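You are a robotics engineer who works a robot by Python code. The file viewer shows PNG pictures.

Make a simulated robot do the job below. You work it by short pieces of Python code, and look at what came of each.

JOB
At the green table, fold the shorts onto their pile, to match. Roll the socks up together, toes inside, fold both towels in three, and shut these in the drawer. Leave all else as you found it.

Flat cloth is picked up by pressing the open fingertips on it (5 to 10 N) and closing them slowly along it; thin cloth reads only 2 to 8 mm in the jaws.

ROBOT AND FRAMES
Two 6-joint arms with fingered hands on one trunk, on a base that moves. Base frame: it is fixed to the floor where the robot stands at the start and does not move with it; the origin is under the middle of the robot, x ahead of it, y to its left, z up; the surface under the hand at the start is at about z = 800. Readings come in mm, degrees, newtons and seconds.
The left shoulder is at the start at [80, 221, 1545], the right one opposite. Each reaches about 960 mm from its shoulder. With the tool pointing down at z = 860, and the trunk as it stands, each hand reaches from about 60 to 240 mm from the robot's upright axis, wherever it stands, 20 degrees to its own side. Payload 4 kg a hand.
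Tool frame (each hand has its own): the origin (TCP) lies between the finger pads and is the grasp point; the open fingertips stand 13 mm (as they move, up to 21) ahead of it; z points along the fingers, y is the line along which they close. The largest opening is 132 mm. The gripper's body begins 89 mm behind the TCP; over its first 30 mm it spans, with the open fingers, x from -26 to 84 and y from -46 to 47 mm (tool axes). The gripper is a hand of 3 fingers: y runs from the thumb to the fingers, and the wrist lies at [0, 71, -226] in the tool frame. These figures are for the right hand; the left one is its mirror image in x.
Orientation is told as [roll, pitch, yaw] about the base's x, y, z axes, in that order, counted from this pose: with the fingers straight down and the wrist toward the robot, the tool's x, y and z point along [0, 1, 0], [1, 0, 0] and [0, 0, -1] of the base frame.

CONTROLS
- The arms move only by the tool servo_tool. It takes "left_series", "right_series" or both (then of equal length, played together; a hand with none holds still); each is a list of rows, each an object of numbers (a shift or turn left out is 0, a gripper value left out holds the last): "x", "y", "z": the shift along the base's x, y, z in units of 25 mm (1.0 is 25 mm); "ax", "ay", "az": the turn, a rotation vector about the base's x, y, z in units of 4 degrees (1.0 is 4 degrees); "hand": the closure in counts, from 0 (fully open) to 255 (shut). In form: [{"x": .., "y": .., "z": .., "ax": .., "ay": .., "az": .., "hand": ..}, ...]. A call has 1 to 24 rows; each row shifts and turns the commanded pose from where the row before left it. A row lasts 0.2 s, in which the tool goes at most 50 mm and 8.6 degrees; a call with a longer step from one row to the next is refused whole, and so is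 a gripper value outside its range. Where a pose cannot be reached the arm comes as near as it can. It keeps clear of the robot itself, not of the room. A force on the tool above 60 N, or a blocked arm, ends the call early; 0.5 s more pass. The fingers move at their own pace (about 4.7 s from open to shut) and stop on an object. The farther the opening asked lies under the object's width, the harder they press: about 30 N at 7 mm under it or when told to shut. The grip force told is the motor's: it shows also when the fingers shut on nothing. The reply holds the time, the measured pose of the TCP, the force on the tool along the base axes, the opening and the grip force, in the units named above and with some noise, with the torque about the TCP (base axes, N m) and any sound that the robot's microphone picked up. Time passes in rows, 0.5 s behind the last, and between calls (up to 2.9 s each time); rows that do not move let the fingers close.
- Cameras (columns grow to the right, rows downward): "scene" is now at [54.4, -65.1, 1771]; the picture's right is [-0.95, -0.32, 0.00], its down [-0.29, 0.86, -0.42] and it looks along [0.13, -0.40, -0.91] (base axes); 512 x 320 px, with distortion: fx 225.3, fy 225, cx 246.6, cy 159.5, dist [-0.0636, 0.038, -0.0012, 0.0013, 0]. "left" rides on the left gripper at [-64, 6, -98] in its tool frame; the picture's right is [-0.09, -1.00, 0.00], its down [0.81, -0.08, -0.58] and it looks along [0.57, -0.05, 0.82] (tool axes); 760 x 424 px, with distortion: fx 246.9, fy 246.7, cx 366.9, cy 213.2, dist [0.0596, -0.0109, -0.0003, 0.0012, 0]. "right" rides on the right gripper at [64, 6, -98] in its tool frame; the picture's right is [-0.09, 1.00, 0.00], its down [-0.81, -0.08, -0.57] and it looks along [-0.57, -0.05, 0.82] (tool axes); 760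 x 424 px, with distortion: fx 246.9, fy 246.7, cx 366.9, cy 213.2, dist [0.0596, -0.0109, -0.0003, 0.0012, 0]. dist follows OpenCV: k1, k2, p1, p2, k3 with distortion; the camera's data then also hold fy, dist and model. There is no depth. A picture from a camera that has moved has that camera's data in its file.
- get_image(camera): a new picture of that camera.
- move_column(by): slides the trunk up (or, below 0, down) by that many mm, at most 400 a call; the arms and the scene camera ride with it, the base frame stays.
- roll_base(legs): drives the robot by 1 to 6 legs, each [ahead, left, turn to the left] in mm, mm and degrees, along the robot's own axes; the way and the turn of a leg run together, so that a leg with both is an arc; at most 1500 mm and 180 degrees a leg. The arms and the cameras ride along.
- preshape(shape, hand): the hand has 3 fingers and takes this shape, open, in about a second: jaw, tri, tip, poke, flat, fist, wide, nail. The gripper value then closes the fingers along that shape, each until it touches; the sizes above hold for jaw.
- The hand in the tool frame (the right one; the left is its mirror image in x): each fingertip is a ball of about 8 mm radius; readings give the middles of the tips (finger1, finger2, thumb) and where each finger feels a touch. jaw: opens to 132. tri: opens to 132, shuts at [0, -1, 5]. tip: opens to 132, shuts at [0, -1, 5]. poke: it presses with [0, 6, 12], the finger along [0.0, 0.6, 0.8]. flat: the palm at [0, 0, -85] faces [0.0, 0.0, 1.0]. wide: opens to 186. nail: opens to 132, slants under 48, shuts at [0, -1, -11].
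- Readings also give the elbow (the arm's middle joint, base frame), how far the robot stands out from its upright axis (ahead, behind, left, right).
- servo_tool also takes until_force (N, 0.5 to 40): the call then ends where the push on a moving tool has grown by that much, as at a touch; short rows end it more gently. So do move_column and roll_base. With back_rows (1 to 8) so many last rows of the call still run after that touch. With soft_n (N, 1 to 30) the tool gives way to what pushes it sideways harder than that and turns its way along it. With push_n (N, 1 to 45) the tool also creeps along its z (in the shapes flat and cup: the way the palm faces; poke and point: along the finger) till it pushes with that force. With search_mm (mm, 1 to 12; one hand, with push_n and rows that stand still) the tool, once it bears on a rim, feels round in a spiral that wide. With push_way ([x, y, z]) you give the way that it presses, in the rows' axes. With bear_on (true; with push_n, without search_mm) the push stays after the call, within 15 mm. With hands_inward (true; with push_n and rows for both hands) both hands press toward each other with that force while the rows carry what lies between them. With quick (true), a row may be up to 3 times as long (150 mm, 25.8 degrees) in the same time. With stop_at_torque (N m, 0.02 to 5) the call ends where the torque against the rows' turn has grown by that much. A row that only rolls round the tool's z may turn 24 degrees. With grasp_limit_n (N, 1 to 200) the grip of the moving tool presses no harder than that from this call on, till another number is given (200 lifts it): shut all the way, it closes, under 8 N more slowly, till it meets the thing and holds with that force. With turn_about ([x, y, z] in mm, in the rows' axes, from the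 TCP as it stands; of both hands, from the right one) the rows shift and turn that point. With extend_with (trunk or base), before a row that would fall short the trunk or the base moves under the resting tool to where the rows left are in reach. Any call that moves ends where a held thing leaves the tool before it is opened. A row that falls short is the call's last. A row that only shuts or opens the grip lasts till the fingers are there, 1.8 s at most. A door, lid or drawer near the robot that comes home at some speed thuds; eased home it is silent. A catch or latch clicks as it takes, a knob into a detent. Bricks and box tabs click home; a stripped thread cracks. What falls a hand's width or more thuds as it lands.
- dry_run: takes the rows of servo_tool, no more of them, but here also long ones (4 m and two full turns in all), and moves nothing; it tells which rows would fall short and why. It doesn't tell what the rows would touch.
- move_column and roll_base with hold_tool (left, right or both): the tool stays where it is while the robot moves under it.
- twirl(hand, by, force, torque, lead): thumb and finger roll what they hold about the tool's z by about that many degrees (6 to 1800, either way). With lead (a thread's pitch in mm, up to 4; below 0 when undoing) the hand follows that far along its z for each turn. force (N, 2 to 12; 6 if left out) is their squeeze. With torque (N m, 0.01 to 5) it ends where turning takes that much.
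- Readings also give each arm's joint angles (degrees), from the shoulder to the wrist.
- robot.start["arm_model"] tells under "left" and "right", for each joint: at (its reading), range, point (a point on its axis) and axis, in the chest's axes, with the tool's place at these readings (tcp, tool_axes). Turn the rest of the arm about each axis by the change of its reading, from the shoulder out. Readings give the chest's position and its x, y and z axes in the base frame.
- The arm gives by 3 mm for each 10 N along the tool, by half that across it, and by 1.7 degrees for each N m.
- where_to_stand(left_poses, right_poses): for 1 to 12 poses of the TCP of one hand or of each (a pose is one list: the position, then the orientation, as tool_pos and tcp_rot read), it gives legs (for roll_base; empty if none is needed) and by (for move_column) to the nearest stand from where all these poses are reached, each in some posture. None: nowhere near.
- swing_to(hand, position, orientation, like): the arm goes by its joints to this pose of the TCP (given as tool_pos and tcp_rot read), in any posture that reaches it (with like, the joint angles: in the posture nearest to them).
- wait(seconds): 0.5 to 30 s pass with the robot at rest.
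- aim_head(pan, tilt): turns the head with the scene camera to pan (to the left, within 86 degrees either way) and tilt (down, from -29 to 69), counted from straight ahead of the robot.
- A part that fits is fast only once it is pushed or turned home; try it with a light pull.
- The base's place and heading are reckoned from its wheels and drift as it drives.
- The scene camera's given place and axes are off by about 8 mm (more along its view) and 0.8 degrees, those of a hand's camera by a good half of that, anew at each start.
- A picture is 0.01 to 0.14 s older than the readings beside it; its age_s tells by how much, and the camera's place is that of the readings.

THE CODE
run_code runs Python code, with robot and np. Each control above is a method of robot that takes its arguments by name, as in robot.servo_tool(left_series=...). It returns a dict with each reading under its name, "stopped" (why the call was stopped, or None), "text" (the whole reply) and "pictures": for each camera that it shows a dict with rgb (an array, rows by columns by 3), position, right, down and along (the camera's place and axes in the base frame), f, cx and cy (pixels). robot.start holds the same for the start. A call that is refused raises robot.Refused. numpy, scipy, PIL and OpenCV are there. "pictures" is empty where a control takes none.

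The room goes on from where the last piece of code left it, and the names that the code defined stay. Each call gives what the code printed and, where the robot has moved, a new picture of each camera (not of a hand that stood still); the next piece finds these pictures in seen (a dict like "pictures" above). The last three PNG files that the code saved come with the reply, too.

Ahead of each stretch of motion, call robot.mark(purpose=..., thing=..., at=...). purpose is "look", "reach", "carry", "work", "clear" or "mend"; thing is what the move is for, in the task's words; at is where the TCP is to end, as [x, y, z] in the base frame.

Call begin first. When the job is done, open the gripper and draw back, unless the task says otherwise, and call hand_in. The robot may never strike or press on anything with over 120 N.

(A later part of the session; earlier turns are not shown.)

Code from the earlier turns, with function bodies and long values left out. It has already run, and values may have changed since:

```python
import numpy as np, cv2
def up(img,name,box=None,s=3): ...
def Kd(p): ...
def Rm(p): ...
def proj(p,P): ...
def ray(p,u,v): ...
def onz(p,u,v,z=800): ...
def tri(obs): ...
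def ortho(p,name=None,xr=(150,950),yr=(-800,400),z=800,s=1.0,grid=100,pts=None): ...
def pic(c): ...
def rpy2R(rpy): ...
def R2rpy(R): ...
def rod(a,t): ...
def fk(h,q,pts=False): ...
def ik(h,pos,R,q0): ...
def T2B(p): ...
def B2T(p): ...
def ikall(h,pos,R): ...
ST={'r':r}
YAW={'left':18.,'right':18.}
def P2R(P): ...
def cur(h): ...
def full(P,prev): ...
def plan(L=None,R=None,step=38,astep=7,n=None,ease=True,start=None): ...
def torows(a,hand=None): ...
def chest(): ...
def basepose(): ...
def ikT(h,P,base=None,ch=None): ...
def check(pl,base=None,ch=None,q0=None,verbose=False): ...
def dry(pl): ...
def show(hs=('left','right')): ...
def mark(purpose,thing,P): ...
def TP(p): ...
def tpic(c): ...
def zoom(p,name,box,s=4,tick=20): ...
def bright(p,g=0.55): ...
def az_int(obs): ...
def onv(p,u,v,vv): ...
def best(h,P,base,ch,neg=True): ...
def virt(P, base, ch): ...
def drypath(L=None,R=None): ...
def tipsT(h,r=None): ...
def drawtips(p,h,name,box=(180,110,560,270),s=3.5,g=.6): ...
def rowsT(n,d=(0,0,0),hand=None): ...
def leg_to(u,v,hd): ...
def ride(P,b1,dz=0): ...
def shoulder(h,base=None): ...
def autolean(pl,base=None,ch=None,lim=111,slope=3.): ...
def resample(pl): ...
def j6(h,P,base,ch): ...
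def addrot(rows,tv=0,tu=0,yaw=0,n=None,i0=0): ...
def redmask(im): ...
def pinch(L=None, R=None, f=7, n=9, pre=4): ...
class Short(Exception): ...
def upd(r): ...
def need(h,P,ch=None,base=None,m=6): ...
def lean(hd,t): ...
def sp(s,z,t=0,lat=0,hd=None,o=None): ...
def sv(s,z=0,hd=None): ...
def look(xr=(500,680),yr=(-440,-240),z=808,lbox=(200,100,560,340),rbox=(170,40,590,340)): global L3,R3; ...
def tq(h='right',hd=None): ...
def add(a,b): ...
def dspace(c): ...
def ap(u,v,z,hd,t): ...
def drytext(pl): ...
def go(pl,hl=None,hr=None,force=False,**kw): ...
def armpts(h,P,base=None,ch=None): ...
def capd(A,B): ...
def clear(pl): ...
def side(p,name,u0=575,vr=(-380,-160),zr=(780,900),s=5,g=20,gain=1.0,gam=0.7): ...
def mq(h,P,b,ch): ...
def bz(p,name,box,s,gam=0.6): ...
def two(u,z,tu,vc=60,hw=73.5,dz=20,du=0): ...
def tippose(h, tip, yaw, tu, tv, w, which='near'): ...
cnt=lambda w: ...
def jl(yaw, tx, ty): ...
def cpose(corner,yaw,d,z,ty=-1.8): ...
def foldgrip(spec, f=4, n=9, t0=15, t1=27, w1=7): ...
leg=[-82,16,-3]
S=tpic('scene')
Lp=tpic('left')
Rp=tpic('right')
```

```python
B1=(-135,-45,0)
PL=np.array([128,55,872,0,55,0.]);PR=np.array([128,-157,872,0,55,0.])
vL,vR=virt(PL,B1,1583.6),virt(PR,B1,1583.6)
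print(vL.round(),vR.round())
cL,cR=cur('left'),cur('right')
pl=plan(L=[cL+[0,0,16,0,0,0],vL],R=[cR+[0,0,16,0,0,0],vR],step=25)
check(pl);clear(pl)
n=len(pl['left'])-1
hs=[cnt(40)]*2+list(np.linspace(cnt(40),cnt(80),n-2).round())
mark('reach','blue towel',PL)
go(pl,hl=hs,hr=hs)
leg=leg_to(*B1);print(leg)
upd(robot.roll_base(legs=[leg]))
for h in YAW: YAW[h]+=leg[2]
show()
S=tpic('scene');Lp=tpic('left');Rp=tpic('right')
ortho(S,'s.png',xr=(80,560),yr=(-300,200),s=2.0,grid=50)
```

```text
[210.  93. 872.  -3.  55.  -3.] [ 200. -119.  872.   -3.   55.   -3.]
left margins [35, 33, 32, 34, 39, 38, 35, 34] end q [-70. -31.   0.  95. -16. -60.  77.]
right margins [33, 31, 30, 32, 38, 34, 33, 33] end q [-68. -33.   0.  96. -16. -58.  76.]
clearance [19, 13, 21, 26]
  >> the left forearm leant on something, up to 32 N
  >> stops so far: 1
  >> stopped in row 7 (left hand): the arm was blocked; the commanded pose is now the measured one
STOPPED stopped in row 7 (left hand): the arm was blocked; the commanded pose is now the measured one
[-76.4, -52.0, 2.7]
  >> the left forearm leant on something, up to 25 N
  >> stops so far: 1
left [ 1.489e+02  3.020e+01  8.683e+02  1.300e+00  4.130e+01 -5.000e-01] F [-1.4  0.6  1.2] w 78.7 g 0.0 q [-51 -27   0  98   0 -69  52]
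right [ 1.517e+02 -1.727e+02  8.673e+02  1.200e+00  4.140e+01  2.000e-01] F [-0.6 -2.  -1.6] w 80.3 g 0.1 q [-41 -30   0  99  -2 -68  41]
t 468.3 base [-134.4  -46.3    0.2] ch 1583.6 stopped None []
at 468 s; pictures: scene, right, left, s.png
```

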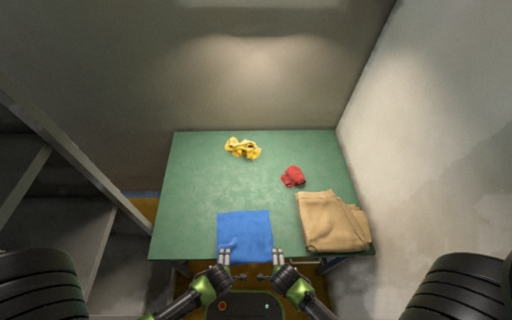

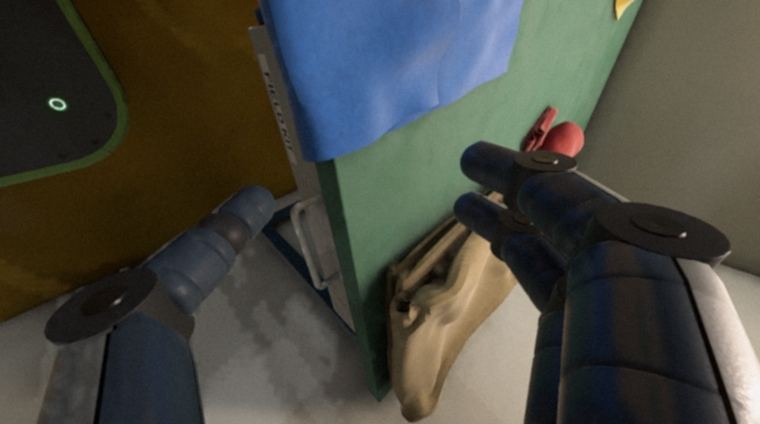

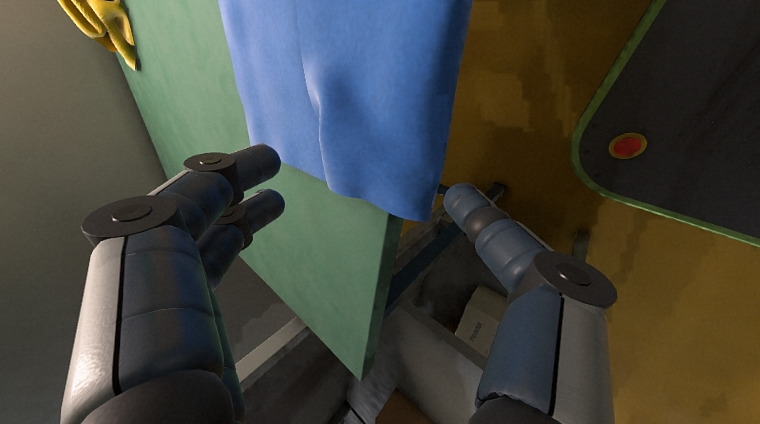

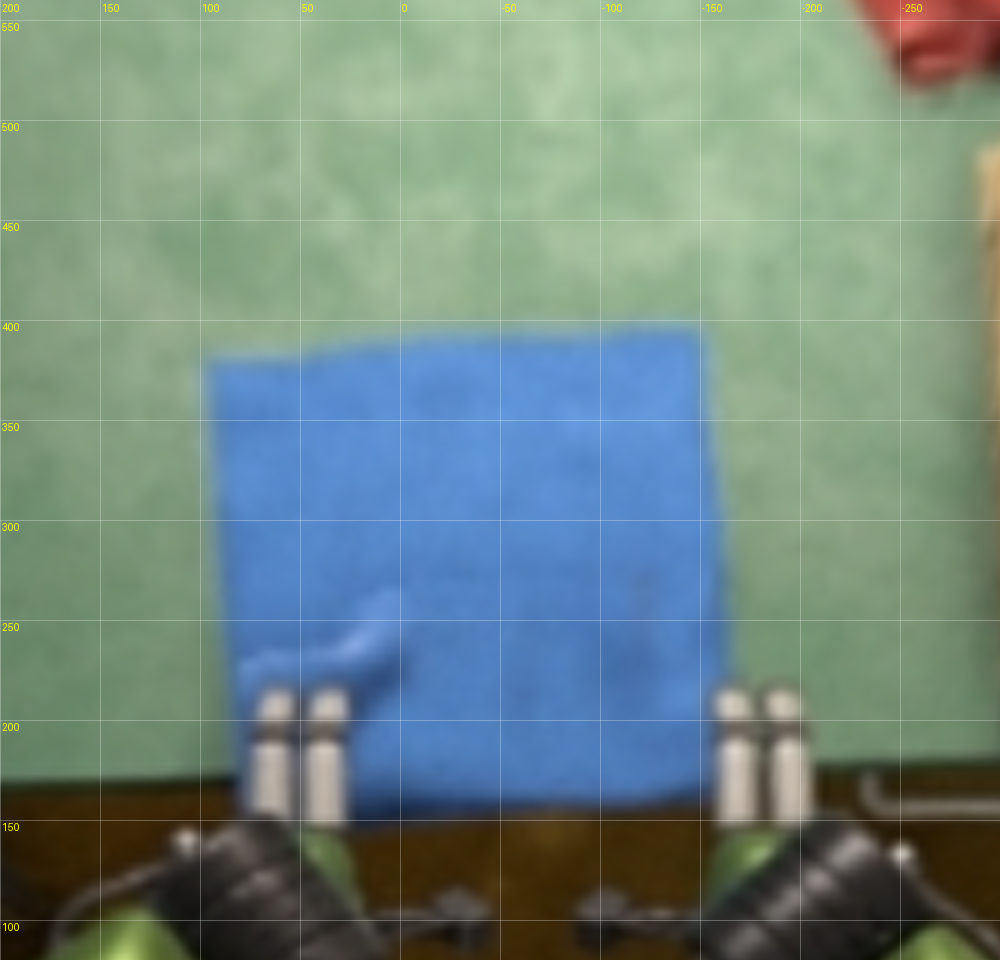

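```python
r=ST['r'];print(r['text'])
for h in ('left','right'):
    print(h,B2T(r[h+'_elbow']).round() if h+'_elbow' in r else [k for k in r if 'elbow' in k])
bz(S,'s.png',(0,120,260,320),5)
```

```text
clock: 468.3
left_tool_pos: [151.0, -17.0, 868.3]
left_tcp_rot: [-1.8, -41.3, -15.9]
left_ft_force: [-1.2, 1.0, 1.2]
left_ft_torque: [-0.04, -0.05, -0.11]
left_gripper_width: 78.7
left_gripper_force: 0.0
left_shape: jaw
left_fingertips: [[-12.4, 46.6, 5.1], [12.4, 47.6, 4.8], [0.0, -48.7, 3.7]]
left_joint angles: [-51.4, -26.6, 0.0, 97.6, 0.0, -69.1, 52.2]
left_elbow: [-46.0, 308.0, 1232.0]
right_tool_pos: [91.3, -211.0, 867.3]
right_tcp_rot: [-0.8, -41.4, -16.4]
right_ft_force: [-1.2, -1.7, -1.6]
right_ft_torque: [0.28, -0.32, 0.14]
right_gripper_width: 80.3
right_gripper_force: 0.1
right_shape: jaw
right_fingertips: [[12.3, 48.6, 5.3], [-11.8, 47.1, 6.1], [-0.5, -47.9, 4.0]]
right_joint angles: [-41.0, -30.4, 0.0, 99.4, -1.5, -68.5, 40.6]
right_elbow: [-278.0, -300.0, 1241.0]
the left forearm leant on something, up to 25 N
trunk travel left (down, up): [-836.0, 4.0]
robot x, y, heading: [-142.1, -2.8, -17.7]
stands out: [340.0, 290.0, 400.0, 400.0]
chest position: [-146.9, -4.8, 1583.6]
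chest axes: [[0.9519, -0.3063, 0.0026], [0.3063, 0.9519, 0.0017], [-0.003, -0.0008, 1.0]]
head pan, tilt: [0.0, 55.1]
stops so far: 1
left [-138.  279. 1232.]
right [-172. -371. 1241.]
at 468 s; pictures: s.png
```

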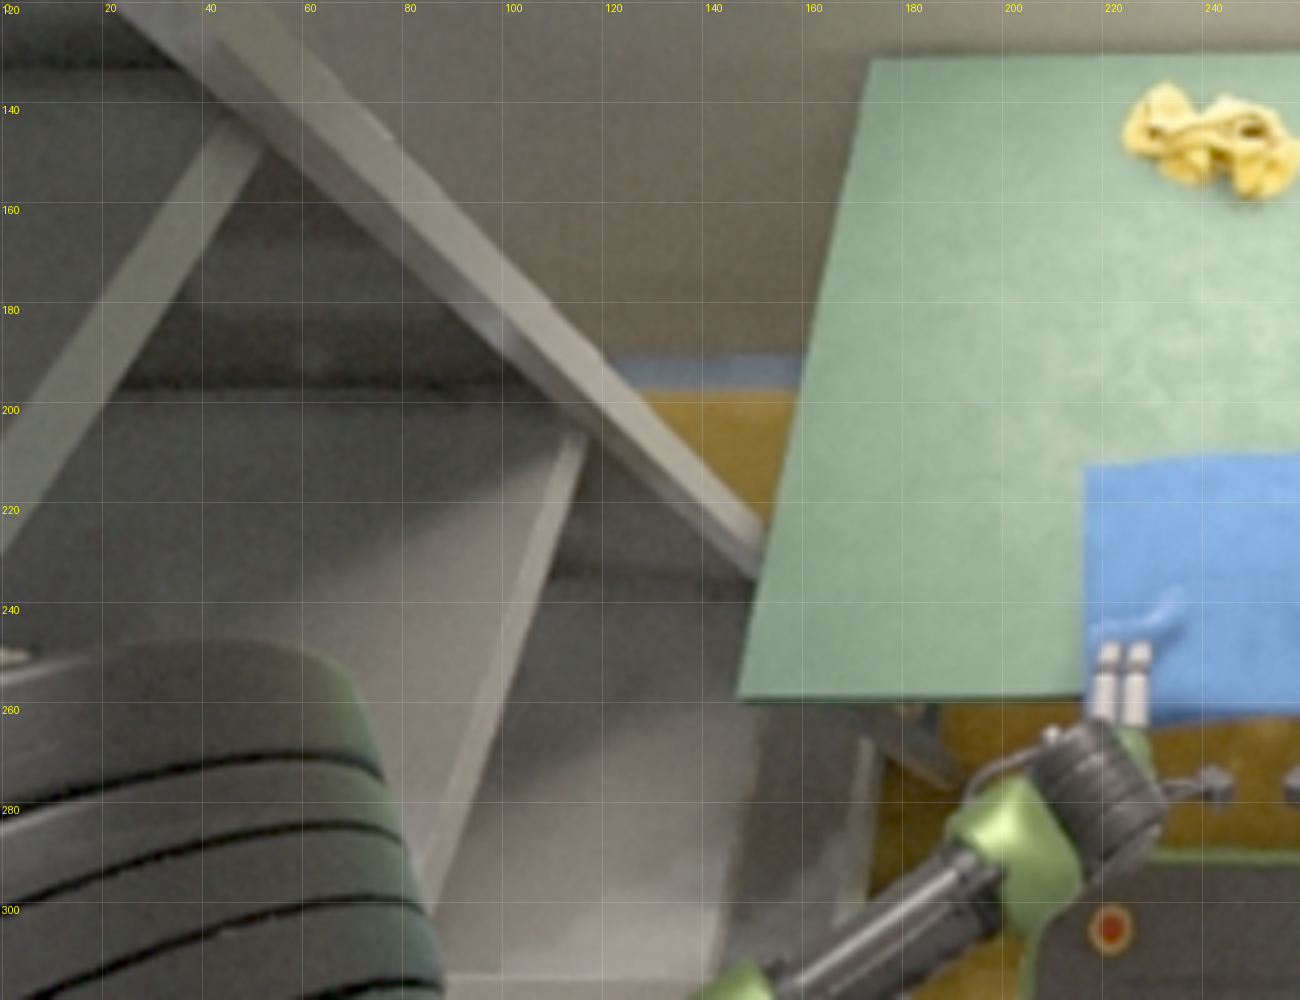

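```python
def elbow(h,P,base=None,ch=None):
    m,q,c=armpts(h,P,base,ch)
    return None if c is None else c[0][1]
print(elbow('left',cur('left')).round(),elbow('right',cur('right')).round())
def elb(pl,base=None,ch=None):
    out={}
    for h,a in pl.items():
        e=[elbow(h,P,base,ch) for P in a[::2]]+[elbow(h,a[-1],base,ch)]
        out[h]=[None if x is None else int(x[1]) for x in e];print(h,'elbow v',out[h])
    return out
for (u,z,tu) in [(140,800,55),(185,795,60),(168,810,60),(168,810,50),(345,1065,55),(345,1065,45),(222,915,30),(322,828,5),(360,850,0)]:
    print((u,z,tu),elbow('left',(u,55,z,0,tu,0)).round(),elbow('right',(u,-157,z,0,tu,0)).round())
bz(Lp,'l.png',(280,60,520,300),4,0.7);bz(Rp,'r.png',(200,0,440,240),4,0.7)
print(Lp['position'],Rp['position'])
```

```text
[-142.  274. 1230.] [-177. -368. 1240.]
(140, 800, 55) [-109.  280. 1226.] [-113. -380. 1228.]
(185, 795, 60) [-113.  249. 1219.] [-118. -348. 1220.]
(168, 810, 60) [-115.  269. 1224.] [-120. -370. 1226.]
(168, 810, 50) [-131.  258. 1224.] [-138. -357. 1226.]
(345, 1065, 55) [-109.  195. 1211.] [-115. -292. 1212.]
(345, 1065, 45) [ -79.  181. 1208.] [ -79. -276. 1208.]
(222, 915, 30) [-131.  209. 1216.] [-131. -304. 1215.]
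(322, 828, 5) [  93.  132. 1243.] [  88. -232. 1240.]
(360, 850, 0) [ 169.  116. 1291.] [ 166. -217. 1287.]
[ 88.71751447 -32.61062138 947.4       ] [  89.97358539 -108.07758293  943.4       ]
at 468 s; pictures: l.png, r.png
```

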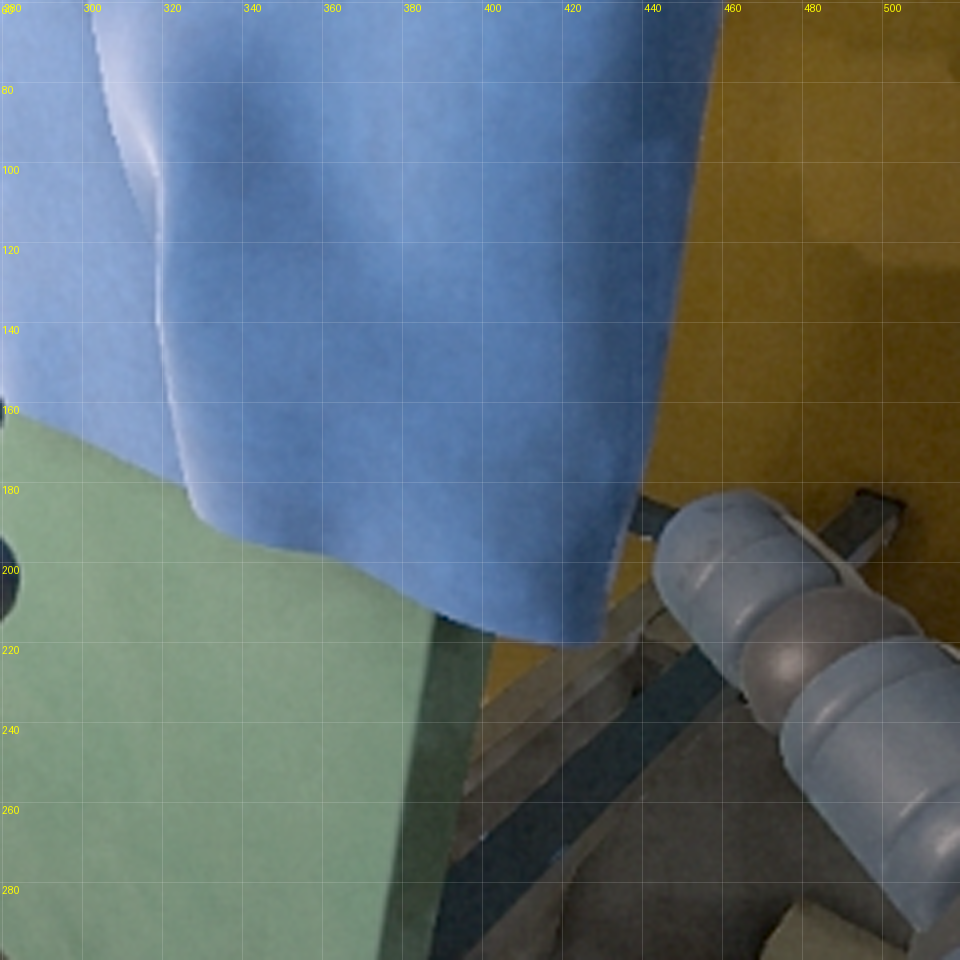

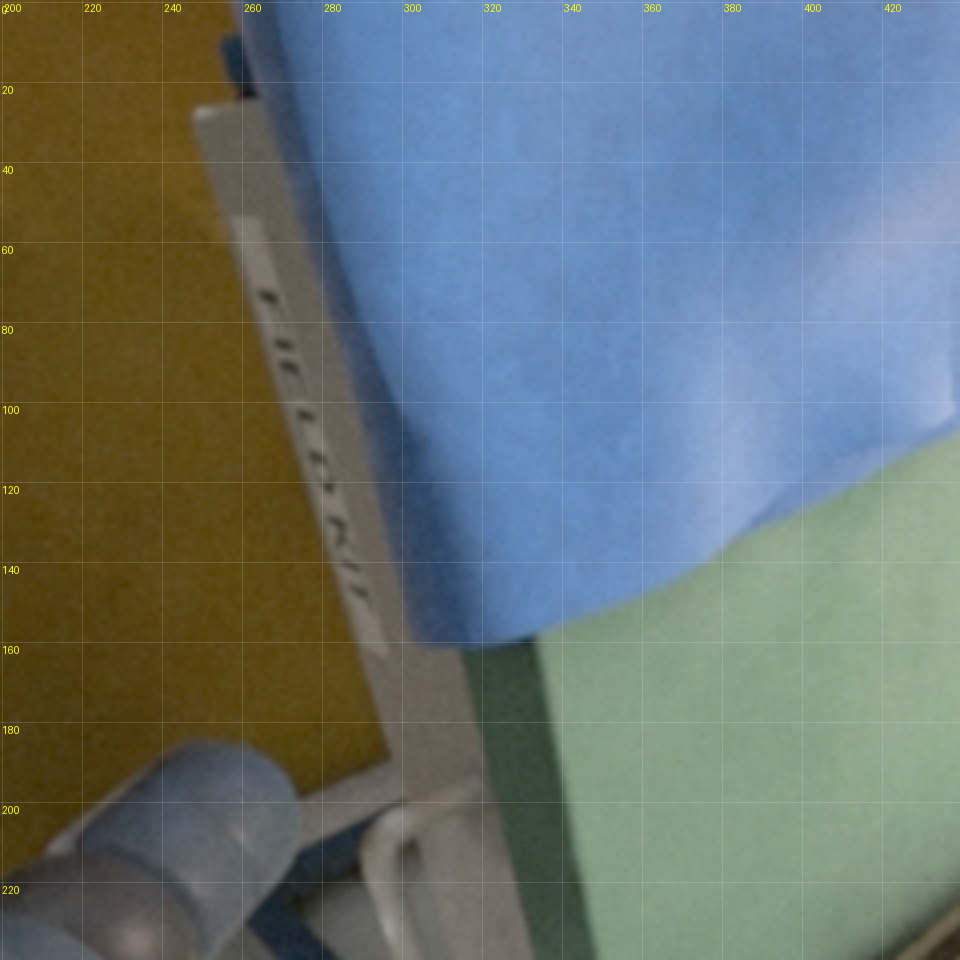

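```python
print('L edge',onz(Lp,388,214).round(1),onz(Lp,374,299).round(1),onz(Lp,362,381).round(1))
print('R edge',onz(Rp,333,159).round(1),onz(Rp,348,239).round(1))
for z in (775,785,795,805,815): print(z,'L fold',onz(Lp,428,220,z).round(1),onz(Lp,440,180,z).round(1),onz(Lp,458,60,z).round(1),' R fold',onz(Rp,303,160,z).round(1),onz(Rp,289,100,z).round(1),onz(Rp,259,0,z).round(1))
c=np.array([209.3,-13.4,930.2])
for z in (775,785,795,805,815): print(z,(c+(np.array([145,71,803])-c)*(930.2-z)/127.2).round(1))
c=np.array([211,-85,922.3])
for z in (775,785,795,805,815): print(z,(c+(np.array([154,-158,803])-c)*(922.3-z)/119.3).round(1),(c+(np.array([147,-105,803])-c)*(922.3-z)/119.3).round(1))
for z in (770,775,780): print('lower',z,onz(Lp,403,219,z).round(1),onz(Rp,315,162,z).round(1))
```

```text
L edge [176.5  82.  800. ] [172.6 191.4 800. ] [164.2 368.8 800. ]
R edge [ 178.  -174.8  800. ] [ 180.1 -250.8  800. ]
775 L fold [151.4  85.7 775. ] [152.2  47.8 775. ] [165.2 -28.  775. ]  R fold [ 167.  -178.7  775. ] [ 167.4 -137.3  775. ] [164.4 -89.2 775. ]
785 L fold [147.8  78.8 785. ] [148.5  43.1 785. ] [160.8 -28.3 785. ]  R fold [ 162.5 -174.5  785. ] [ 162.8 -135.6  785. ] [160.  -90.4 785. ]
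795 L fold [144.1  72.  795. ] [144.8  38.4 795. ] [156.3 -28.6 795. ]  R fold [ 157.9 -170.3  795. ] [ 158.2 -133.9  795. ] [155.5 -91.5 795. ]
805 L fold [140.5  65.1 805. ] [141.1  33.8 805. ] [151.9 -28.8 805. ]  R fold [ 153.3 -166.1  805. ] [ 153.6 -132.1  805. ] [151.1 -92.6 805. ]
815 L fold [136.9  58.2 815. ] [137.5  29.1 815. ] [147.5 -29.1 815. ]  R fold [ 148.7 -161.9  815. ] [ 149.  -130.4  815. ] [146.7 -93.7 815. ]
775 [130.8  89.6 775. ]
785 [135.9  82.9 785. ]
795 [141.   76.3 795. ]
805 [146.   69.7 805. ]
815 [151.1  63.  815. ]
775 [ 140.6 -175.1  775. ] [ 132.  -109.7  775. ]
785 [ 145.4 -169.   785. ] [ 137.3 -108.   785. ]
795 [ 150.2 -162.9  795. ] [ 142.7 -106.3  795. ]
805 [ 155.  -156.8  805. ] [ 148.1 -104.7  805. ]
815 [ 159.7 -150.7  815. ] [ 153.4 -103.   815. ]
lower 770 [176.9 101.6 770. ] [ 179.1 -185.7  770. ]
lower 775 [174.4  97.8 775. ] [ 176.5 -183.5  775. ]
lower 780 [171.9  94.1 780. ] [ 174.  -181.2  780. ]
at 468 s; pictures: none, as the robot has not moved
```

```python
def tp(h,u,v,z,tu,w): return tippose(h,(u,v,z),0,tu,0,w,'thumb')
L=[tp('left',118,48,790,50,70),tp('left',140,53,769,55,62),tp('left',159,53,774,55,58),tp('left',161,53,801,55,56)]
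R=[tp('right',122,-153,790,50,70),tp('right',145,-148,769,55,62),tp('right',164,-148,774,55,58),tp('right',166,-148,801,55,56)]
pl=plan(L=L,R=R,step=14,astep=5)
check(pl);clear(pl);elb(pl)
n=len(pl['left'])-1
hs=list(np.round(np.interp(np.arange(1,n+1),[0,n*.35,n*.6,n*.8,n],[cnt(80),cnt(70),cnt(62),cnt(58),cnt(56)])))
print(n,hs,L[-1].round(),R[-1].round())
mark('reach','blue towel',L[-1])
go(pl,hl=hs,hr=hs)
show();print(tipsT('left').round(),tipsT('right').round())
```

```text
left margins [39, 39, 39, 39, 39, 40, 42, 43, 43, 43, 41, 41] end q [-52. -25.   0.  84. -15. -51.  61.]
right margins [35, 35, 36, 37, 38, 40, 42, 43, 44, 43, 42, 41] end q [-51. -24.   0.  84. -15. -51.  59.]
clearance [16, 26, 12, 26, 17, 20]
left elbow v [273, 283, 283, 274, 256, 265, 270]
right elbow v [-368, -380, -379, -368, -350, -360, -360]
11 [np.float64(105.0), np.float64(110.0), np.float64(116.0), np.float64(121.0), np.float64(126.0), np.float64(132.0), np.float64(136.0), np.float64(140.0), np.float64(143.0), np.float64(145.0), np.float64(147.0)] [178.  53. 833.   0.  55.   0.] [ 183. -148.  833.    0.   55.    0.]
  >> stops so far: 1
left [1.814e+02 5.470e+01 8.322e+02 2.000e-01 5.490e+01 0.000e+00] F [-1.8  0.   1.8] w 56.0 g 0.0 q [-53 -25   0  84 -15 -51  62]
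right [ 1.865e+02 -1.461e+02  8.325e+02 -1.000e-01  5.490e+01 -1.000e-01] F [-1.2 -3.  -1.6] w 55.4 g 0.1 q [-52 -24   0  84 -15 -51  61]
t 471.0 base [-133.9  -46.1    0.2] ch 1583.6 stopped None []
[[206.  43. 859.]
 [206.  67. 859.]
 [164.  54. 800.]] [[ 212. -134.  859.]
 [ 212. -158.  859.]
 [ 169. -146.  800.]]
at 471 s; pictures: scene, right, left
```

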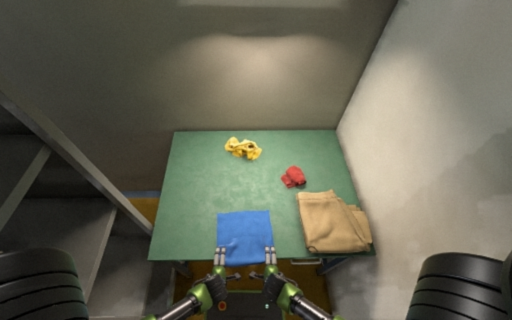

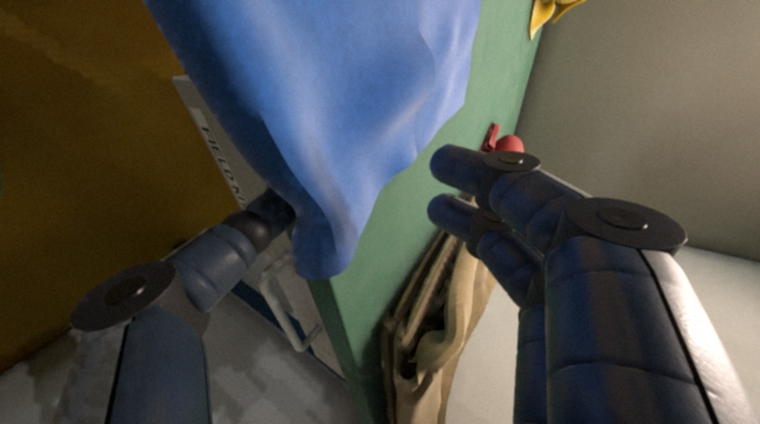

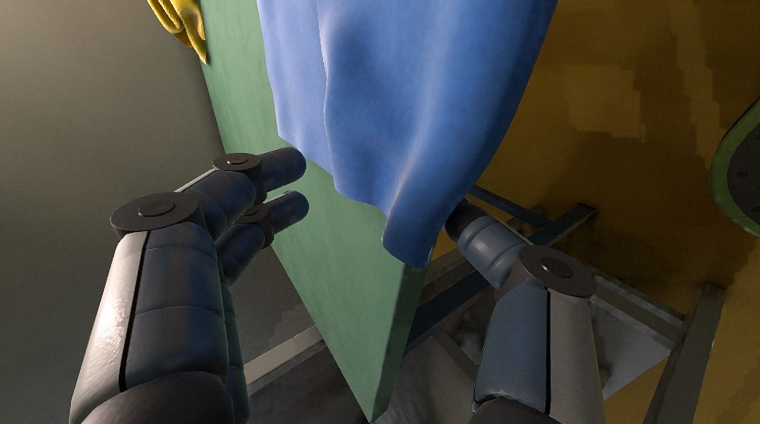

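```python
mark('reach','blue towel',cur('left')+[-15,0,-19,0,0,0])
c0=cnt(56)
upd(robot.servo_tool(left_series=rowsT(10,(-15,0,-19),(c0,255))+rowsT(3,hand=255),right_series=rowsT(10,(-15,0,-18),(c0,255))+rowsT(3,hand=255)))
show();print(tipsT('left').round(),tipsT('right').round())
```

```text
>> left_mean force: [-0.76, 0.97, 4.5]
  >> left_touch: [-, -, [5.1, -10.1, 15.6]]
  >> right_mean force: [-1.45, -1.7, -0.9]
  >> stops so far: 1
left [1.671e+02 5.450e+01 8.145e+02 2.000e-01 5.510e+01 0.000e+00] F [-0.2  0.   6.5] w 0.0 g 19.9 q [-58 -24   0  80 -17 -48  68]
right [ 1.714e+02 -1.459e+02  8.146e+02 -2.000e-01  5.500e+01 -2.000e-01] F [-0.4 -1.5 -0.5] w 0.0 g 29.6 q [-57 -24   0  80 -17 -49  67]
t 474.2 base [-133.9  -46.1    0.2] ch 1583.7 stopped None [('left_touch', [None, None, [5.1, -10.1, 15.6]])]
[[176.  42. 817.]
 [177.  67. 817.]
 [166.  54. 804.]] [[ 181. -134.  817.]
 [ 179. -158.  818.]
 [ 170. -146.  805.]]
at 474 s; pictures: scene, right, left
```

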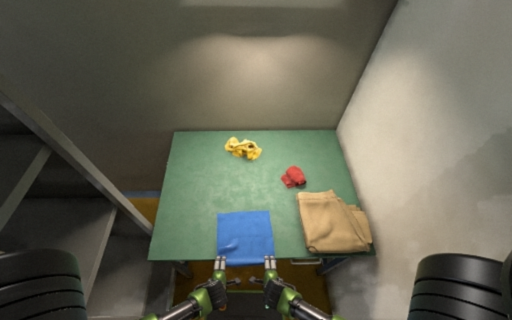

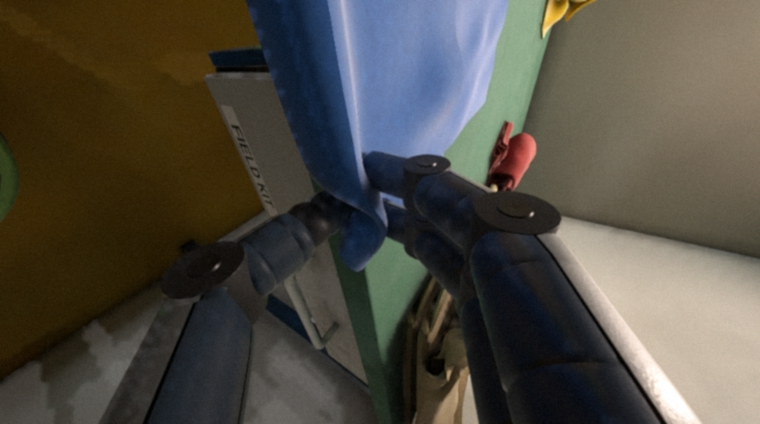

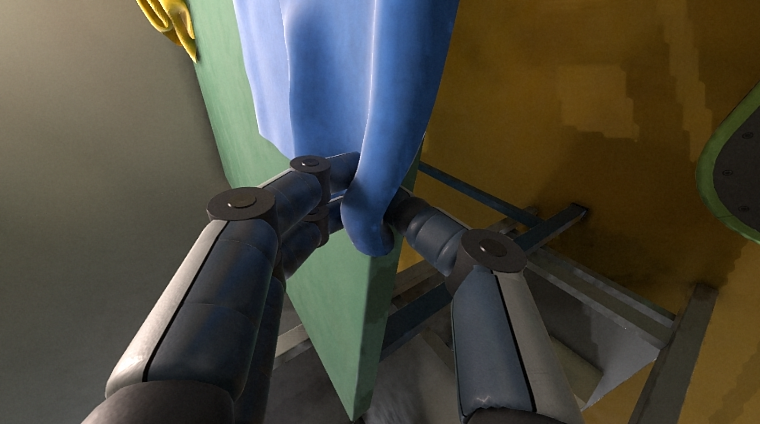

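```python
cL,cR=cur('left'),cur('right')
L=[(168,55,835,0,55,0),(190,55.5,880,0,50,0),(228,56,935,0,45,0)]
R=[(172,-146,835,0,55,0),(192,-146.5,878,0,50,0),(228,-147,930,0,45,0)]
pl=plan(L=L,R=R,step=14)
check(pl);clear(pl);elb(pl)
mark('work','blue towel',np.array(L[-1]))
go(pl)
show()
S=tpic('scene');bz(S,'s.png',(180,170,320,310),6,0.8)
```

```text
left margins [42, 41, 40, 39, 38, 38, 38, 38, 38, 39, 40, 38, 36] end q [-34. -25.   0. 107.  -3. -78.  35.]
right margins [42, 41, 40, 39, 38, 38, 38, 38, 39, 39, 40, 38, 37] end q [-34. -25.   0. 106.  -3. -77.  35.]
clearance [18, 19, 18, 12, 20, 22, 26]
left elbow v [273, 284, 282, 273, 264, 253, 244, 244]
right elbow v [-364, -368, -374, -363, -356, -345, -336, -336]
  >> stops so far: 1
left [ 2.276e+02  5.590e+01  9.341e+02 -1.000e-01  4.480e+01 -3.000e-01] F [-1.2 -1.3  0.8] w 0.0 g 29.4 q [-34 -25   0 107  -3 -78  34]
right [ 2.275e+02 -1.471e+02  9.298e+02  3.000e-01  4.470e+01  1.000e-01] F [-1.7 -0.1 -1.9] w 0.0 g 30.3 q [-35 -25   0 106  -3 -78  35]
t 477.4 base [-133.9  -46.1    0.2] ch 1583.6 stopped None []
at 477 s; pictures: scene, right, left, s.png
```

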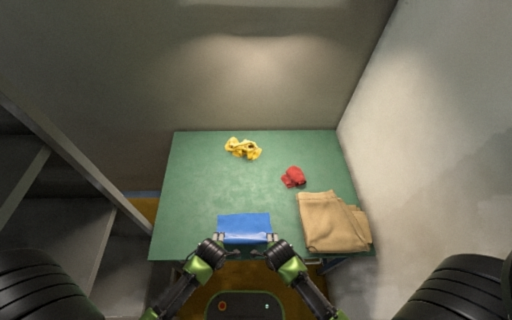

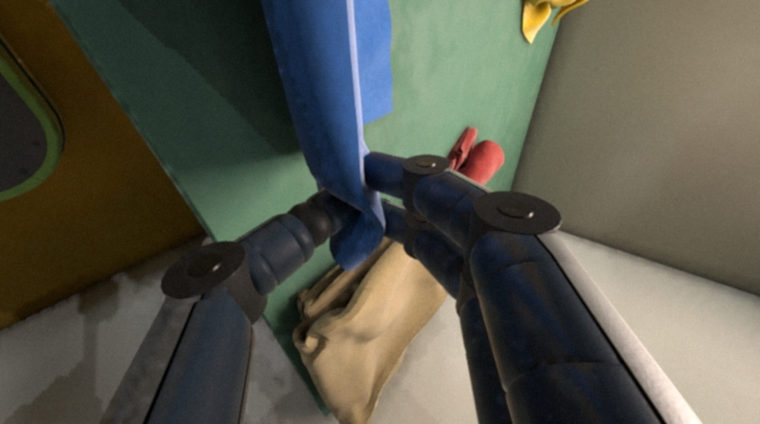

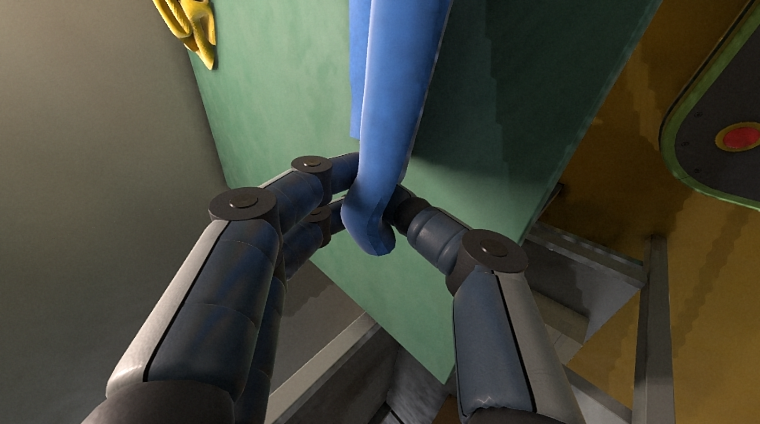

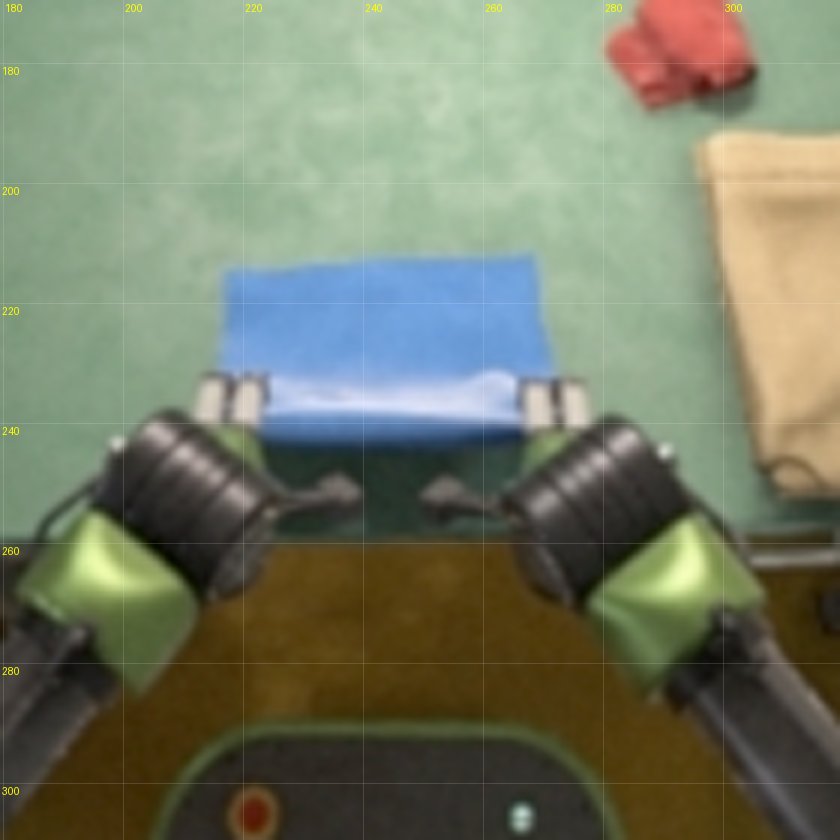

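```python
Lp=tpic('left');Rp=tpic('right')
ortho(S,'s.png',xr=(150,450),yr=(-230,150),s=3.0,grid=20,z=802)
ortho(Lp,'l.png',xr=(170,420),yr=(-100,160),z=802,s=3,grid=20)
ortho(Rp,'r.png',xr=(170,420),yr=(-240,20),z=802,s=3,grid=20)
print(Lp['position'],Rp['position'],S['position']);print(tipsT('left').round(),tipsT('right').round())
```

```text
[ 161.62440808   -7.48603454 1008.1       ] [ 162.12510839  -82.56645342 1002.9       ] [ -21.4974051   -46.66627877 1822.9       ]
[[236.  43. 935.]
 [237.  67. 934.]
 [224.  56. 924.]] [[ 235. -135.  930.]
 [ 236. -159.  931.]
 [ 224. -147.  920.]]
at 477 s; pictures: s.png, l.png, r.png
```

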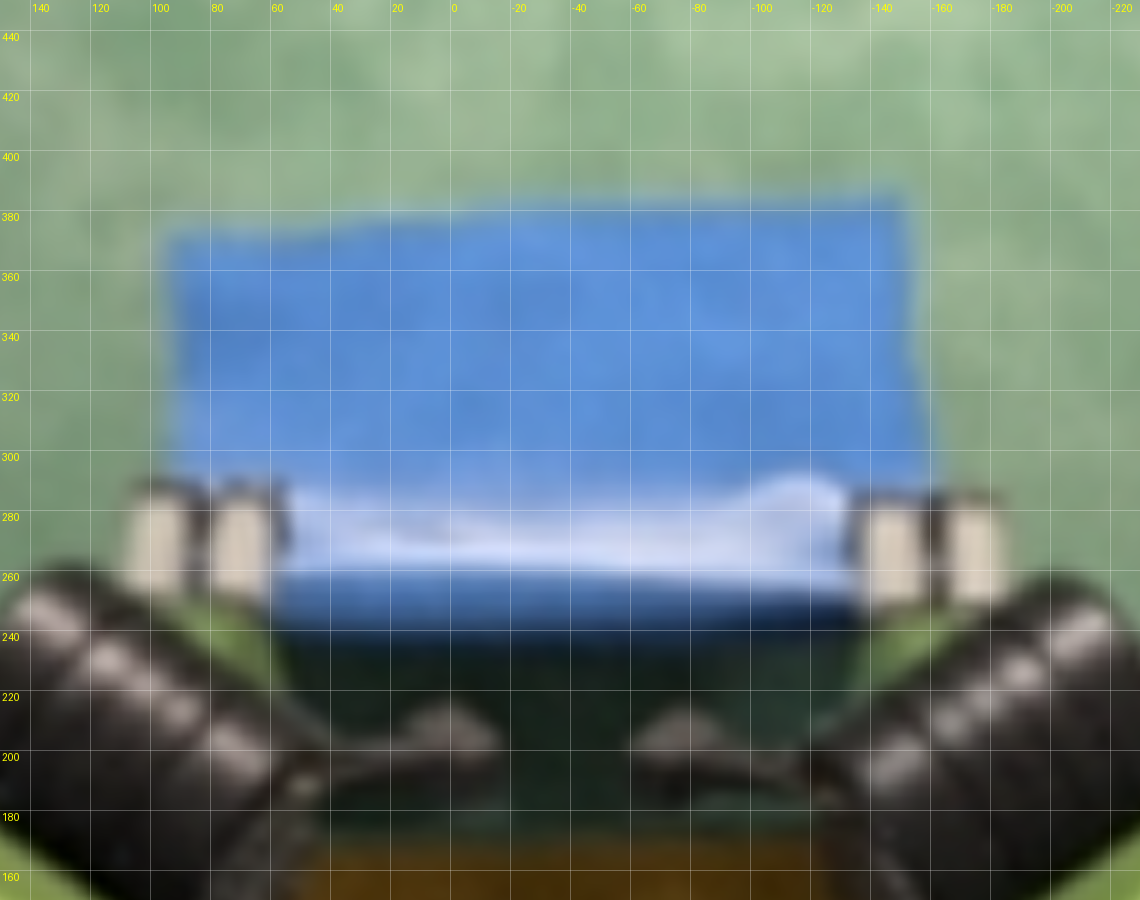

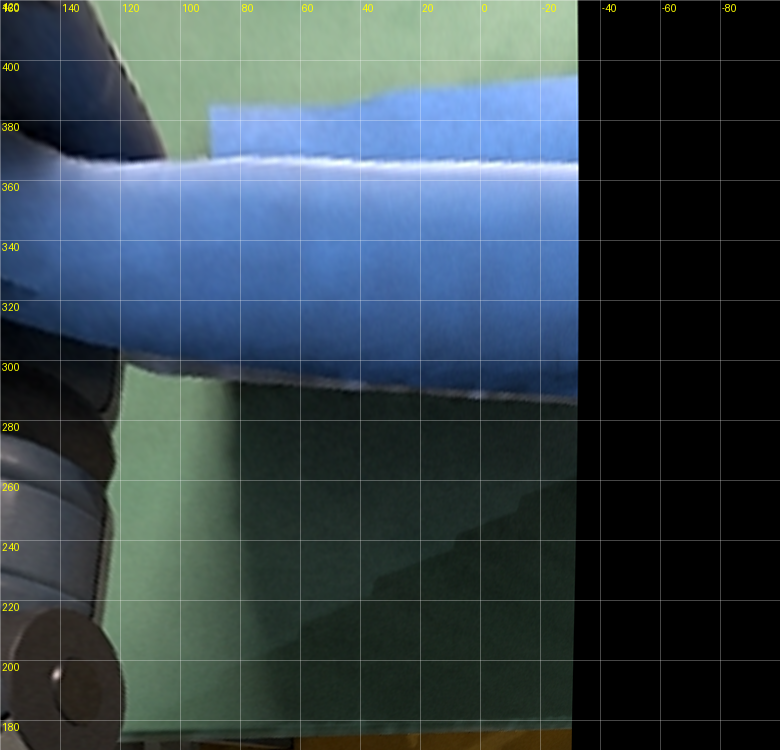

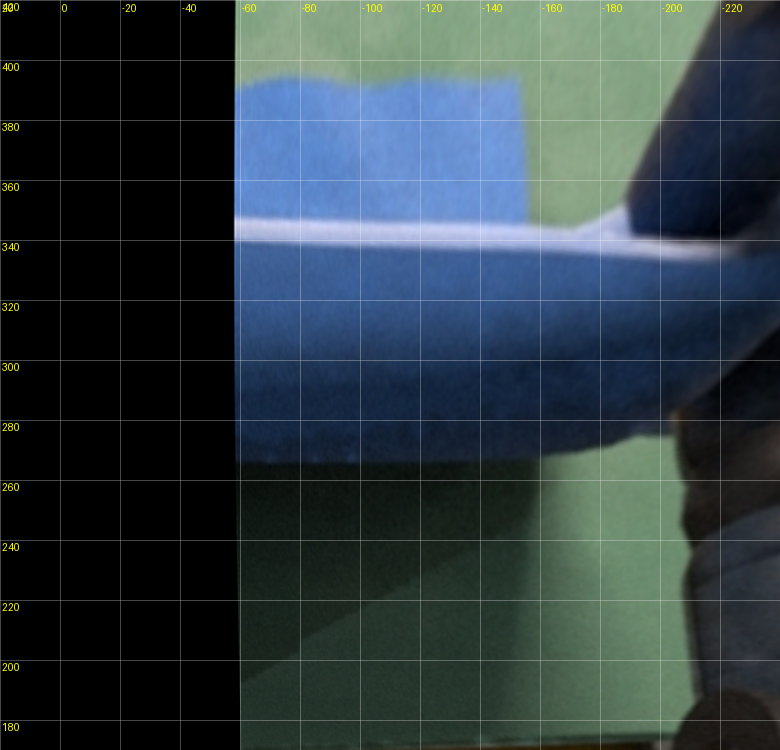

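```python
L=[(285,56,995,0,48,0),(350,56.5,1046,0,48,0)]
R=[(285,-147,992,0,48,0),(350,-147.5,1046,0,48,0)]
pl=plan(L=L,R=R,step=24)
check(pl);clear(pl);elb(pl)
for P in [(335,825,3),(335,825,0),(335,825,6),(345,828,5),(375,835,12)]:
    print(P,mq('left',(P[0],56,P[1],0,P[2],0),None,None),mq('right',(P[0],-147,P[1],0,P[2],0),None,None))
mark('work','blue towel',np.array(L[-1]))
go(pl)
show()
S=tpic('scene');bz(S,'s.png',(180,150,320,290),6,0.8)
```

```text
left margins [36, 35, 34, 32, 30, 27, 24, 22, 20, 19] end q [-23. -11.   0. 114.  -3. -96.  22.]
right margins [37, 36, 35, 33, 30, 28, 25, 22, 20, 19] end q [-23. -11.   0. 114.  -3. -96.  22.]
clearance [26, 23, 22, 18, 22]
left elbow v [244, 237, 222, 207, 190, 188]
right elbow v [-336, -329, -314, -298, -282, -280]
(335, 825, 3)  18/ 36  18/ 36
(335, 825, 0)  20/ 27  20/ 27
(335, 825, 6)  18/ 43  18/ 43
(345, 828, 5)  19/ 38  19/ 38
(375, 835, 12)  22/ 43  22/ 43
  >> stops so far: 1
left [3.4990e+02 5.6900e+01 1.0449e+03 2.0000e-01 4.7800e+01 3.0000e-01] F [-1.7 -1.8  0.6] w 0.0 g 30.1 q [-23 -11   0 114  -3 -96  22]
right [ 3.5040e+02 -1.4730e+02  1.0454e+03  1.0000e-01  4.8100e+01  1.0000e-01] F [-1.4  0.2 -2. ] w 0.0 g 30.1 q [-23 -11   0 114  -3 -96  22]
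t 479.9 base [-133.9  -46.1    0.2] ch 1583.6 stopped None []
at 480 s; pictures: scene, right, left, s.png
```

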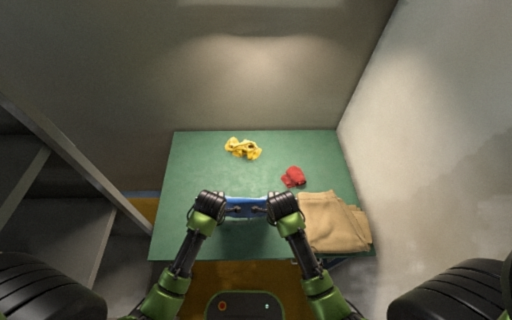

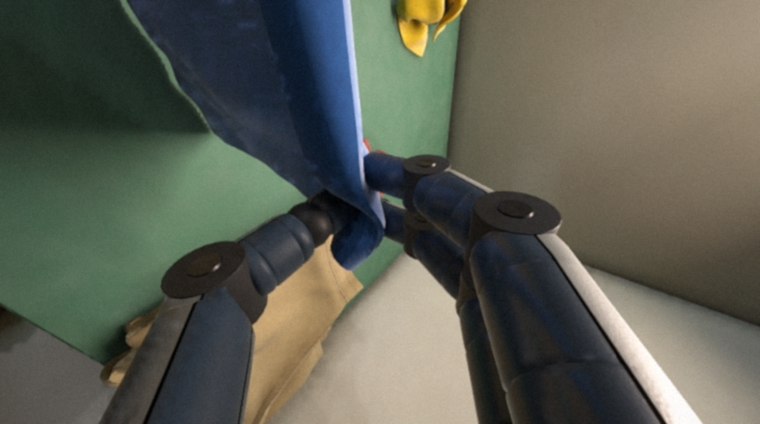

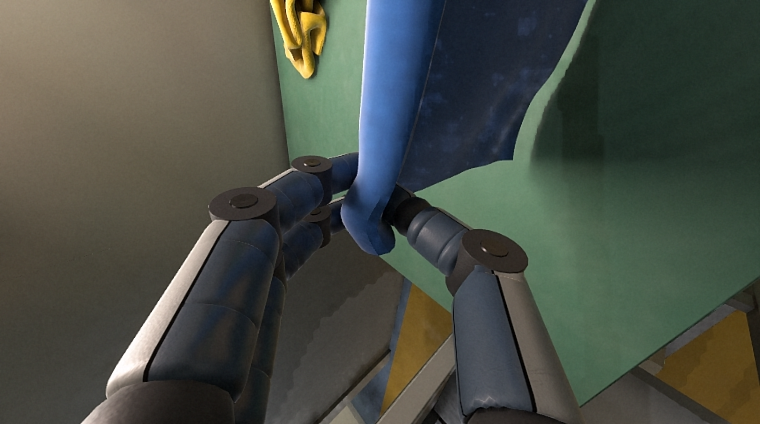

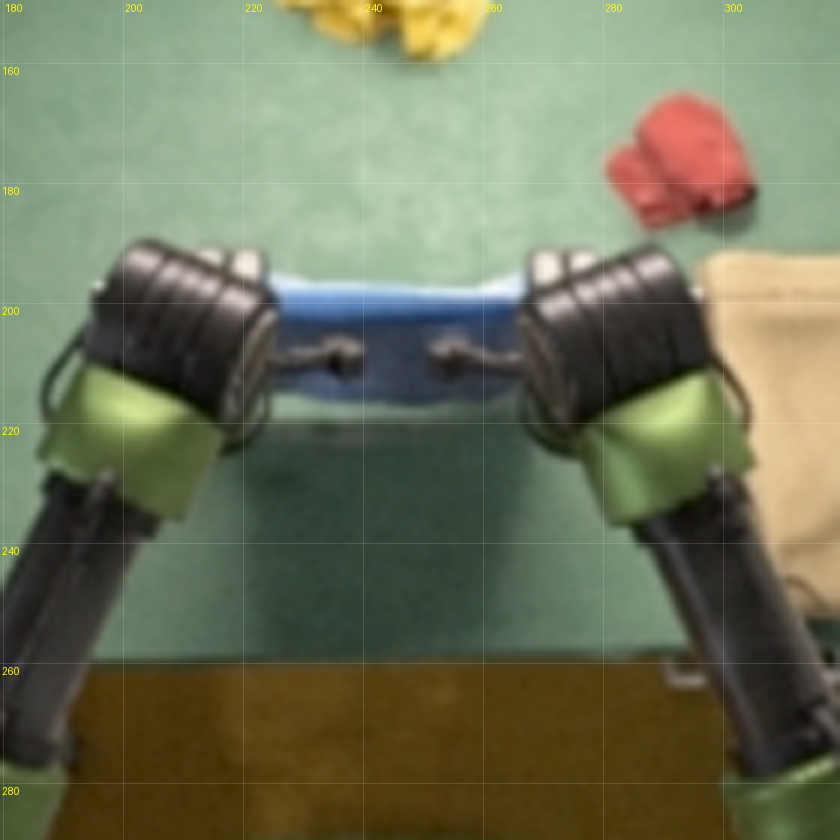

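```python
Lp=tpic('left');Rp=tpic('right')
for z in (810,820,830,840): print(z,onz(Lp,513,159,z).round(),onz(Lp,533,93,z).round(),onz(Lp,588,0,z).round(),'|',onz(Rp,209,131,z).round(),onz(Rp,118,0,z).round(),'| S',onz(S,245,216.5,z).round(),onz(S,230,215.5,z).round(),onz(S,262,215,z).round())
```

```text
810 [361.  91. 810.] [371.  27. 810.] [363. -40. 810.] | [ 364. -148.  810.] [346. -47. 810.] | S [359. -39. 810.] [364.  32. 810.] [ 367. -119.  810.]
820 [359.  88. 820.] [368.  26. 820.] [360. -39. 820.] | [ 362. -146.  820.] [344. -49. 820.] | S [356. -39. 820.] [360.  31. 820.] [ 363. -118.  820.]
830 [356.  85. 830.] [365.  24. 830.] [358. -38. 830.] | [ 359. -144.  830.] [342. -50. 830.] | S [352. -39. 830.] [357.  30. 830.] [ 359. -117.  830.]
840 [353.  81. 840.] [362.  23. 840.] [355. -37. 840.] | [ 356. -141.  840.] [340. -51. 840.] | S [348. -39. 840.] [353.  29. 840.] [ 355. -116.  840.]
at 482 s; pictures: none, as the robot has not moved
```

```python
L=[(338,57,1020,0,46,0),(232,57,908,0,30,0)]
R=[(338,-147,1020,0,46,0),(232,-147,908,0,30,0)]
pl=plan(L=L,R=R,step=18)
check(pl);clear(pl);elb(pl)
mark('work','blue towel',np.array(L[-1]))
go(pl)
show()
S=tpic('scene');Lp=tpic('left');Rp=tpic('right')
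ortho(S,'s.png',xr=(150,450),yr=(-230,150),s=3.0,grid=20,z=802)
```

```text
left margins [19, 19, 20, 21, 22, 22, 23, 23, 23, 23, 22, 22, 22] end q [-27. -17.   0. 101.   4. -93.  26.]
right margins [19, 20, 20, 21, 22, 22, 22, 23, 23, 23, 22, 22, 22] end q [-27. -17.   0. 101.   5. -93.  27.]
clearance [16, 21, 19, 21, 22, 19, 18]
left elbow v [188, 190, 193, 196, 200, 204, 208, 208]
right elbow v [-280, -282, -285, -288, -292, -295, -299, -299]
  >> stops so far: 1
left [ 2.326e+02  5.710e+01  9.084e+02 -3.000e-01  3.020e+01 -1.000e-01] F [-0.7 -1.1  0.8] w 0.0 g 29.6 q [-27 -17   0 101   4 -93  26]
right [ 2.325e+02 -1.465e+02  9.083e+02  0.000e+00  3.040e+01 -3.000e-01] F [-0.4  1.1 -0.5] w 0.0 g 30.6 q [-28 -17   0 101   4 -92  28]
t 485.2 base [-133.9  -46.1    0.2] ch 1583.6 stopped None []
at 486 s; pictures: scene, right, left, s.png
```

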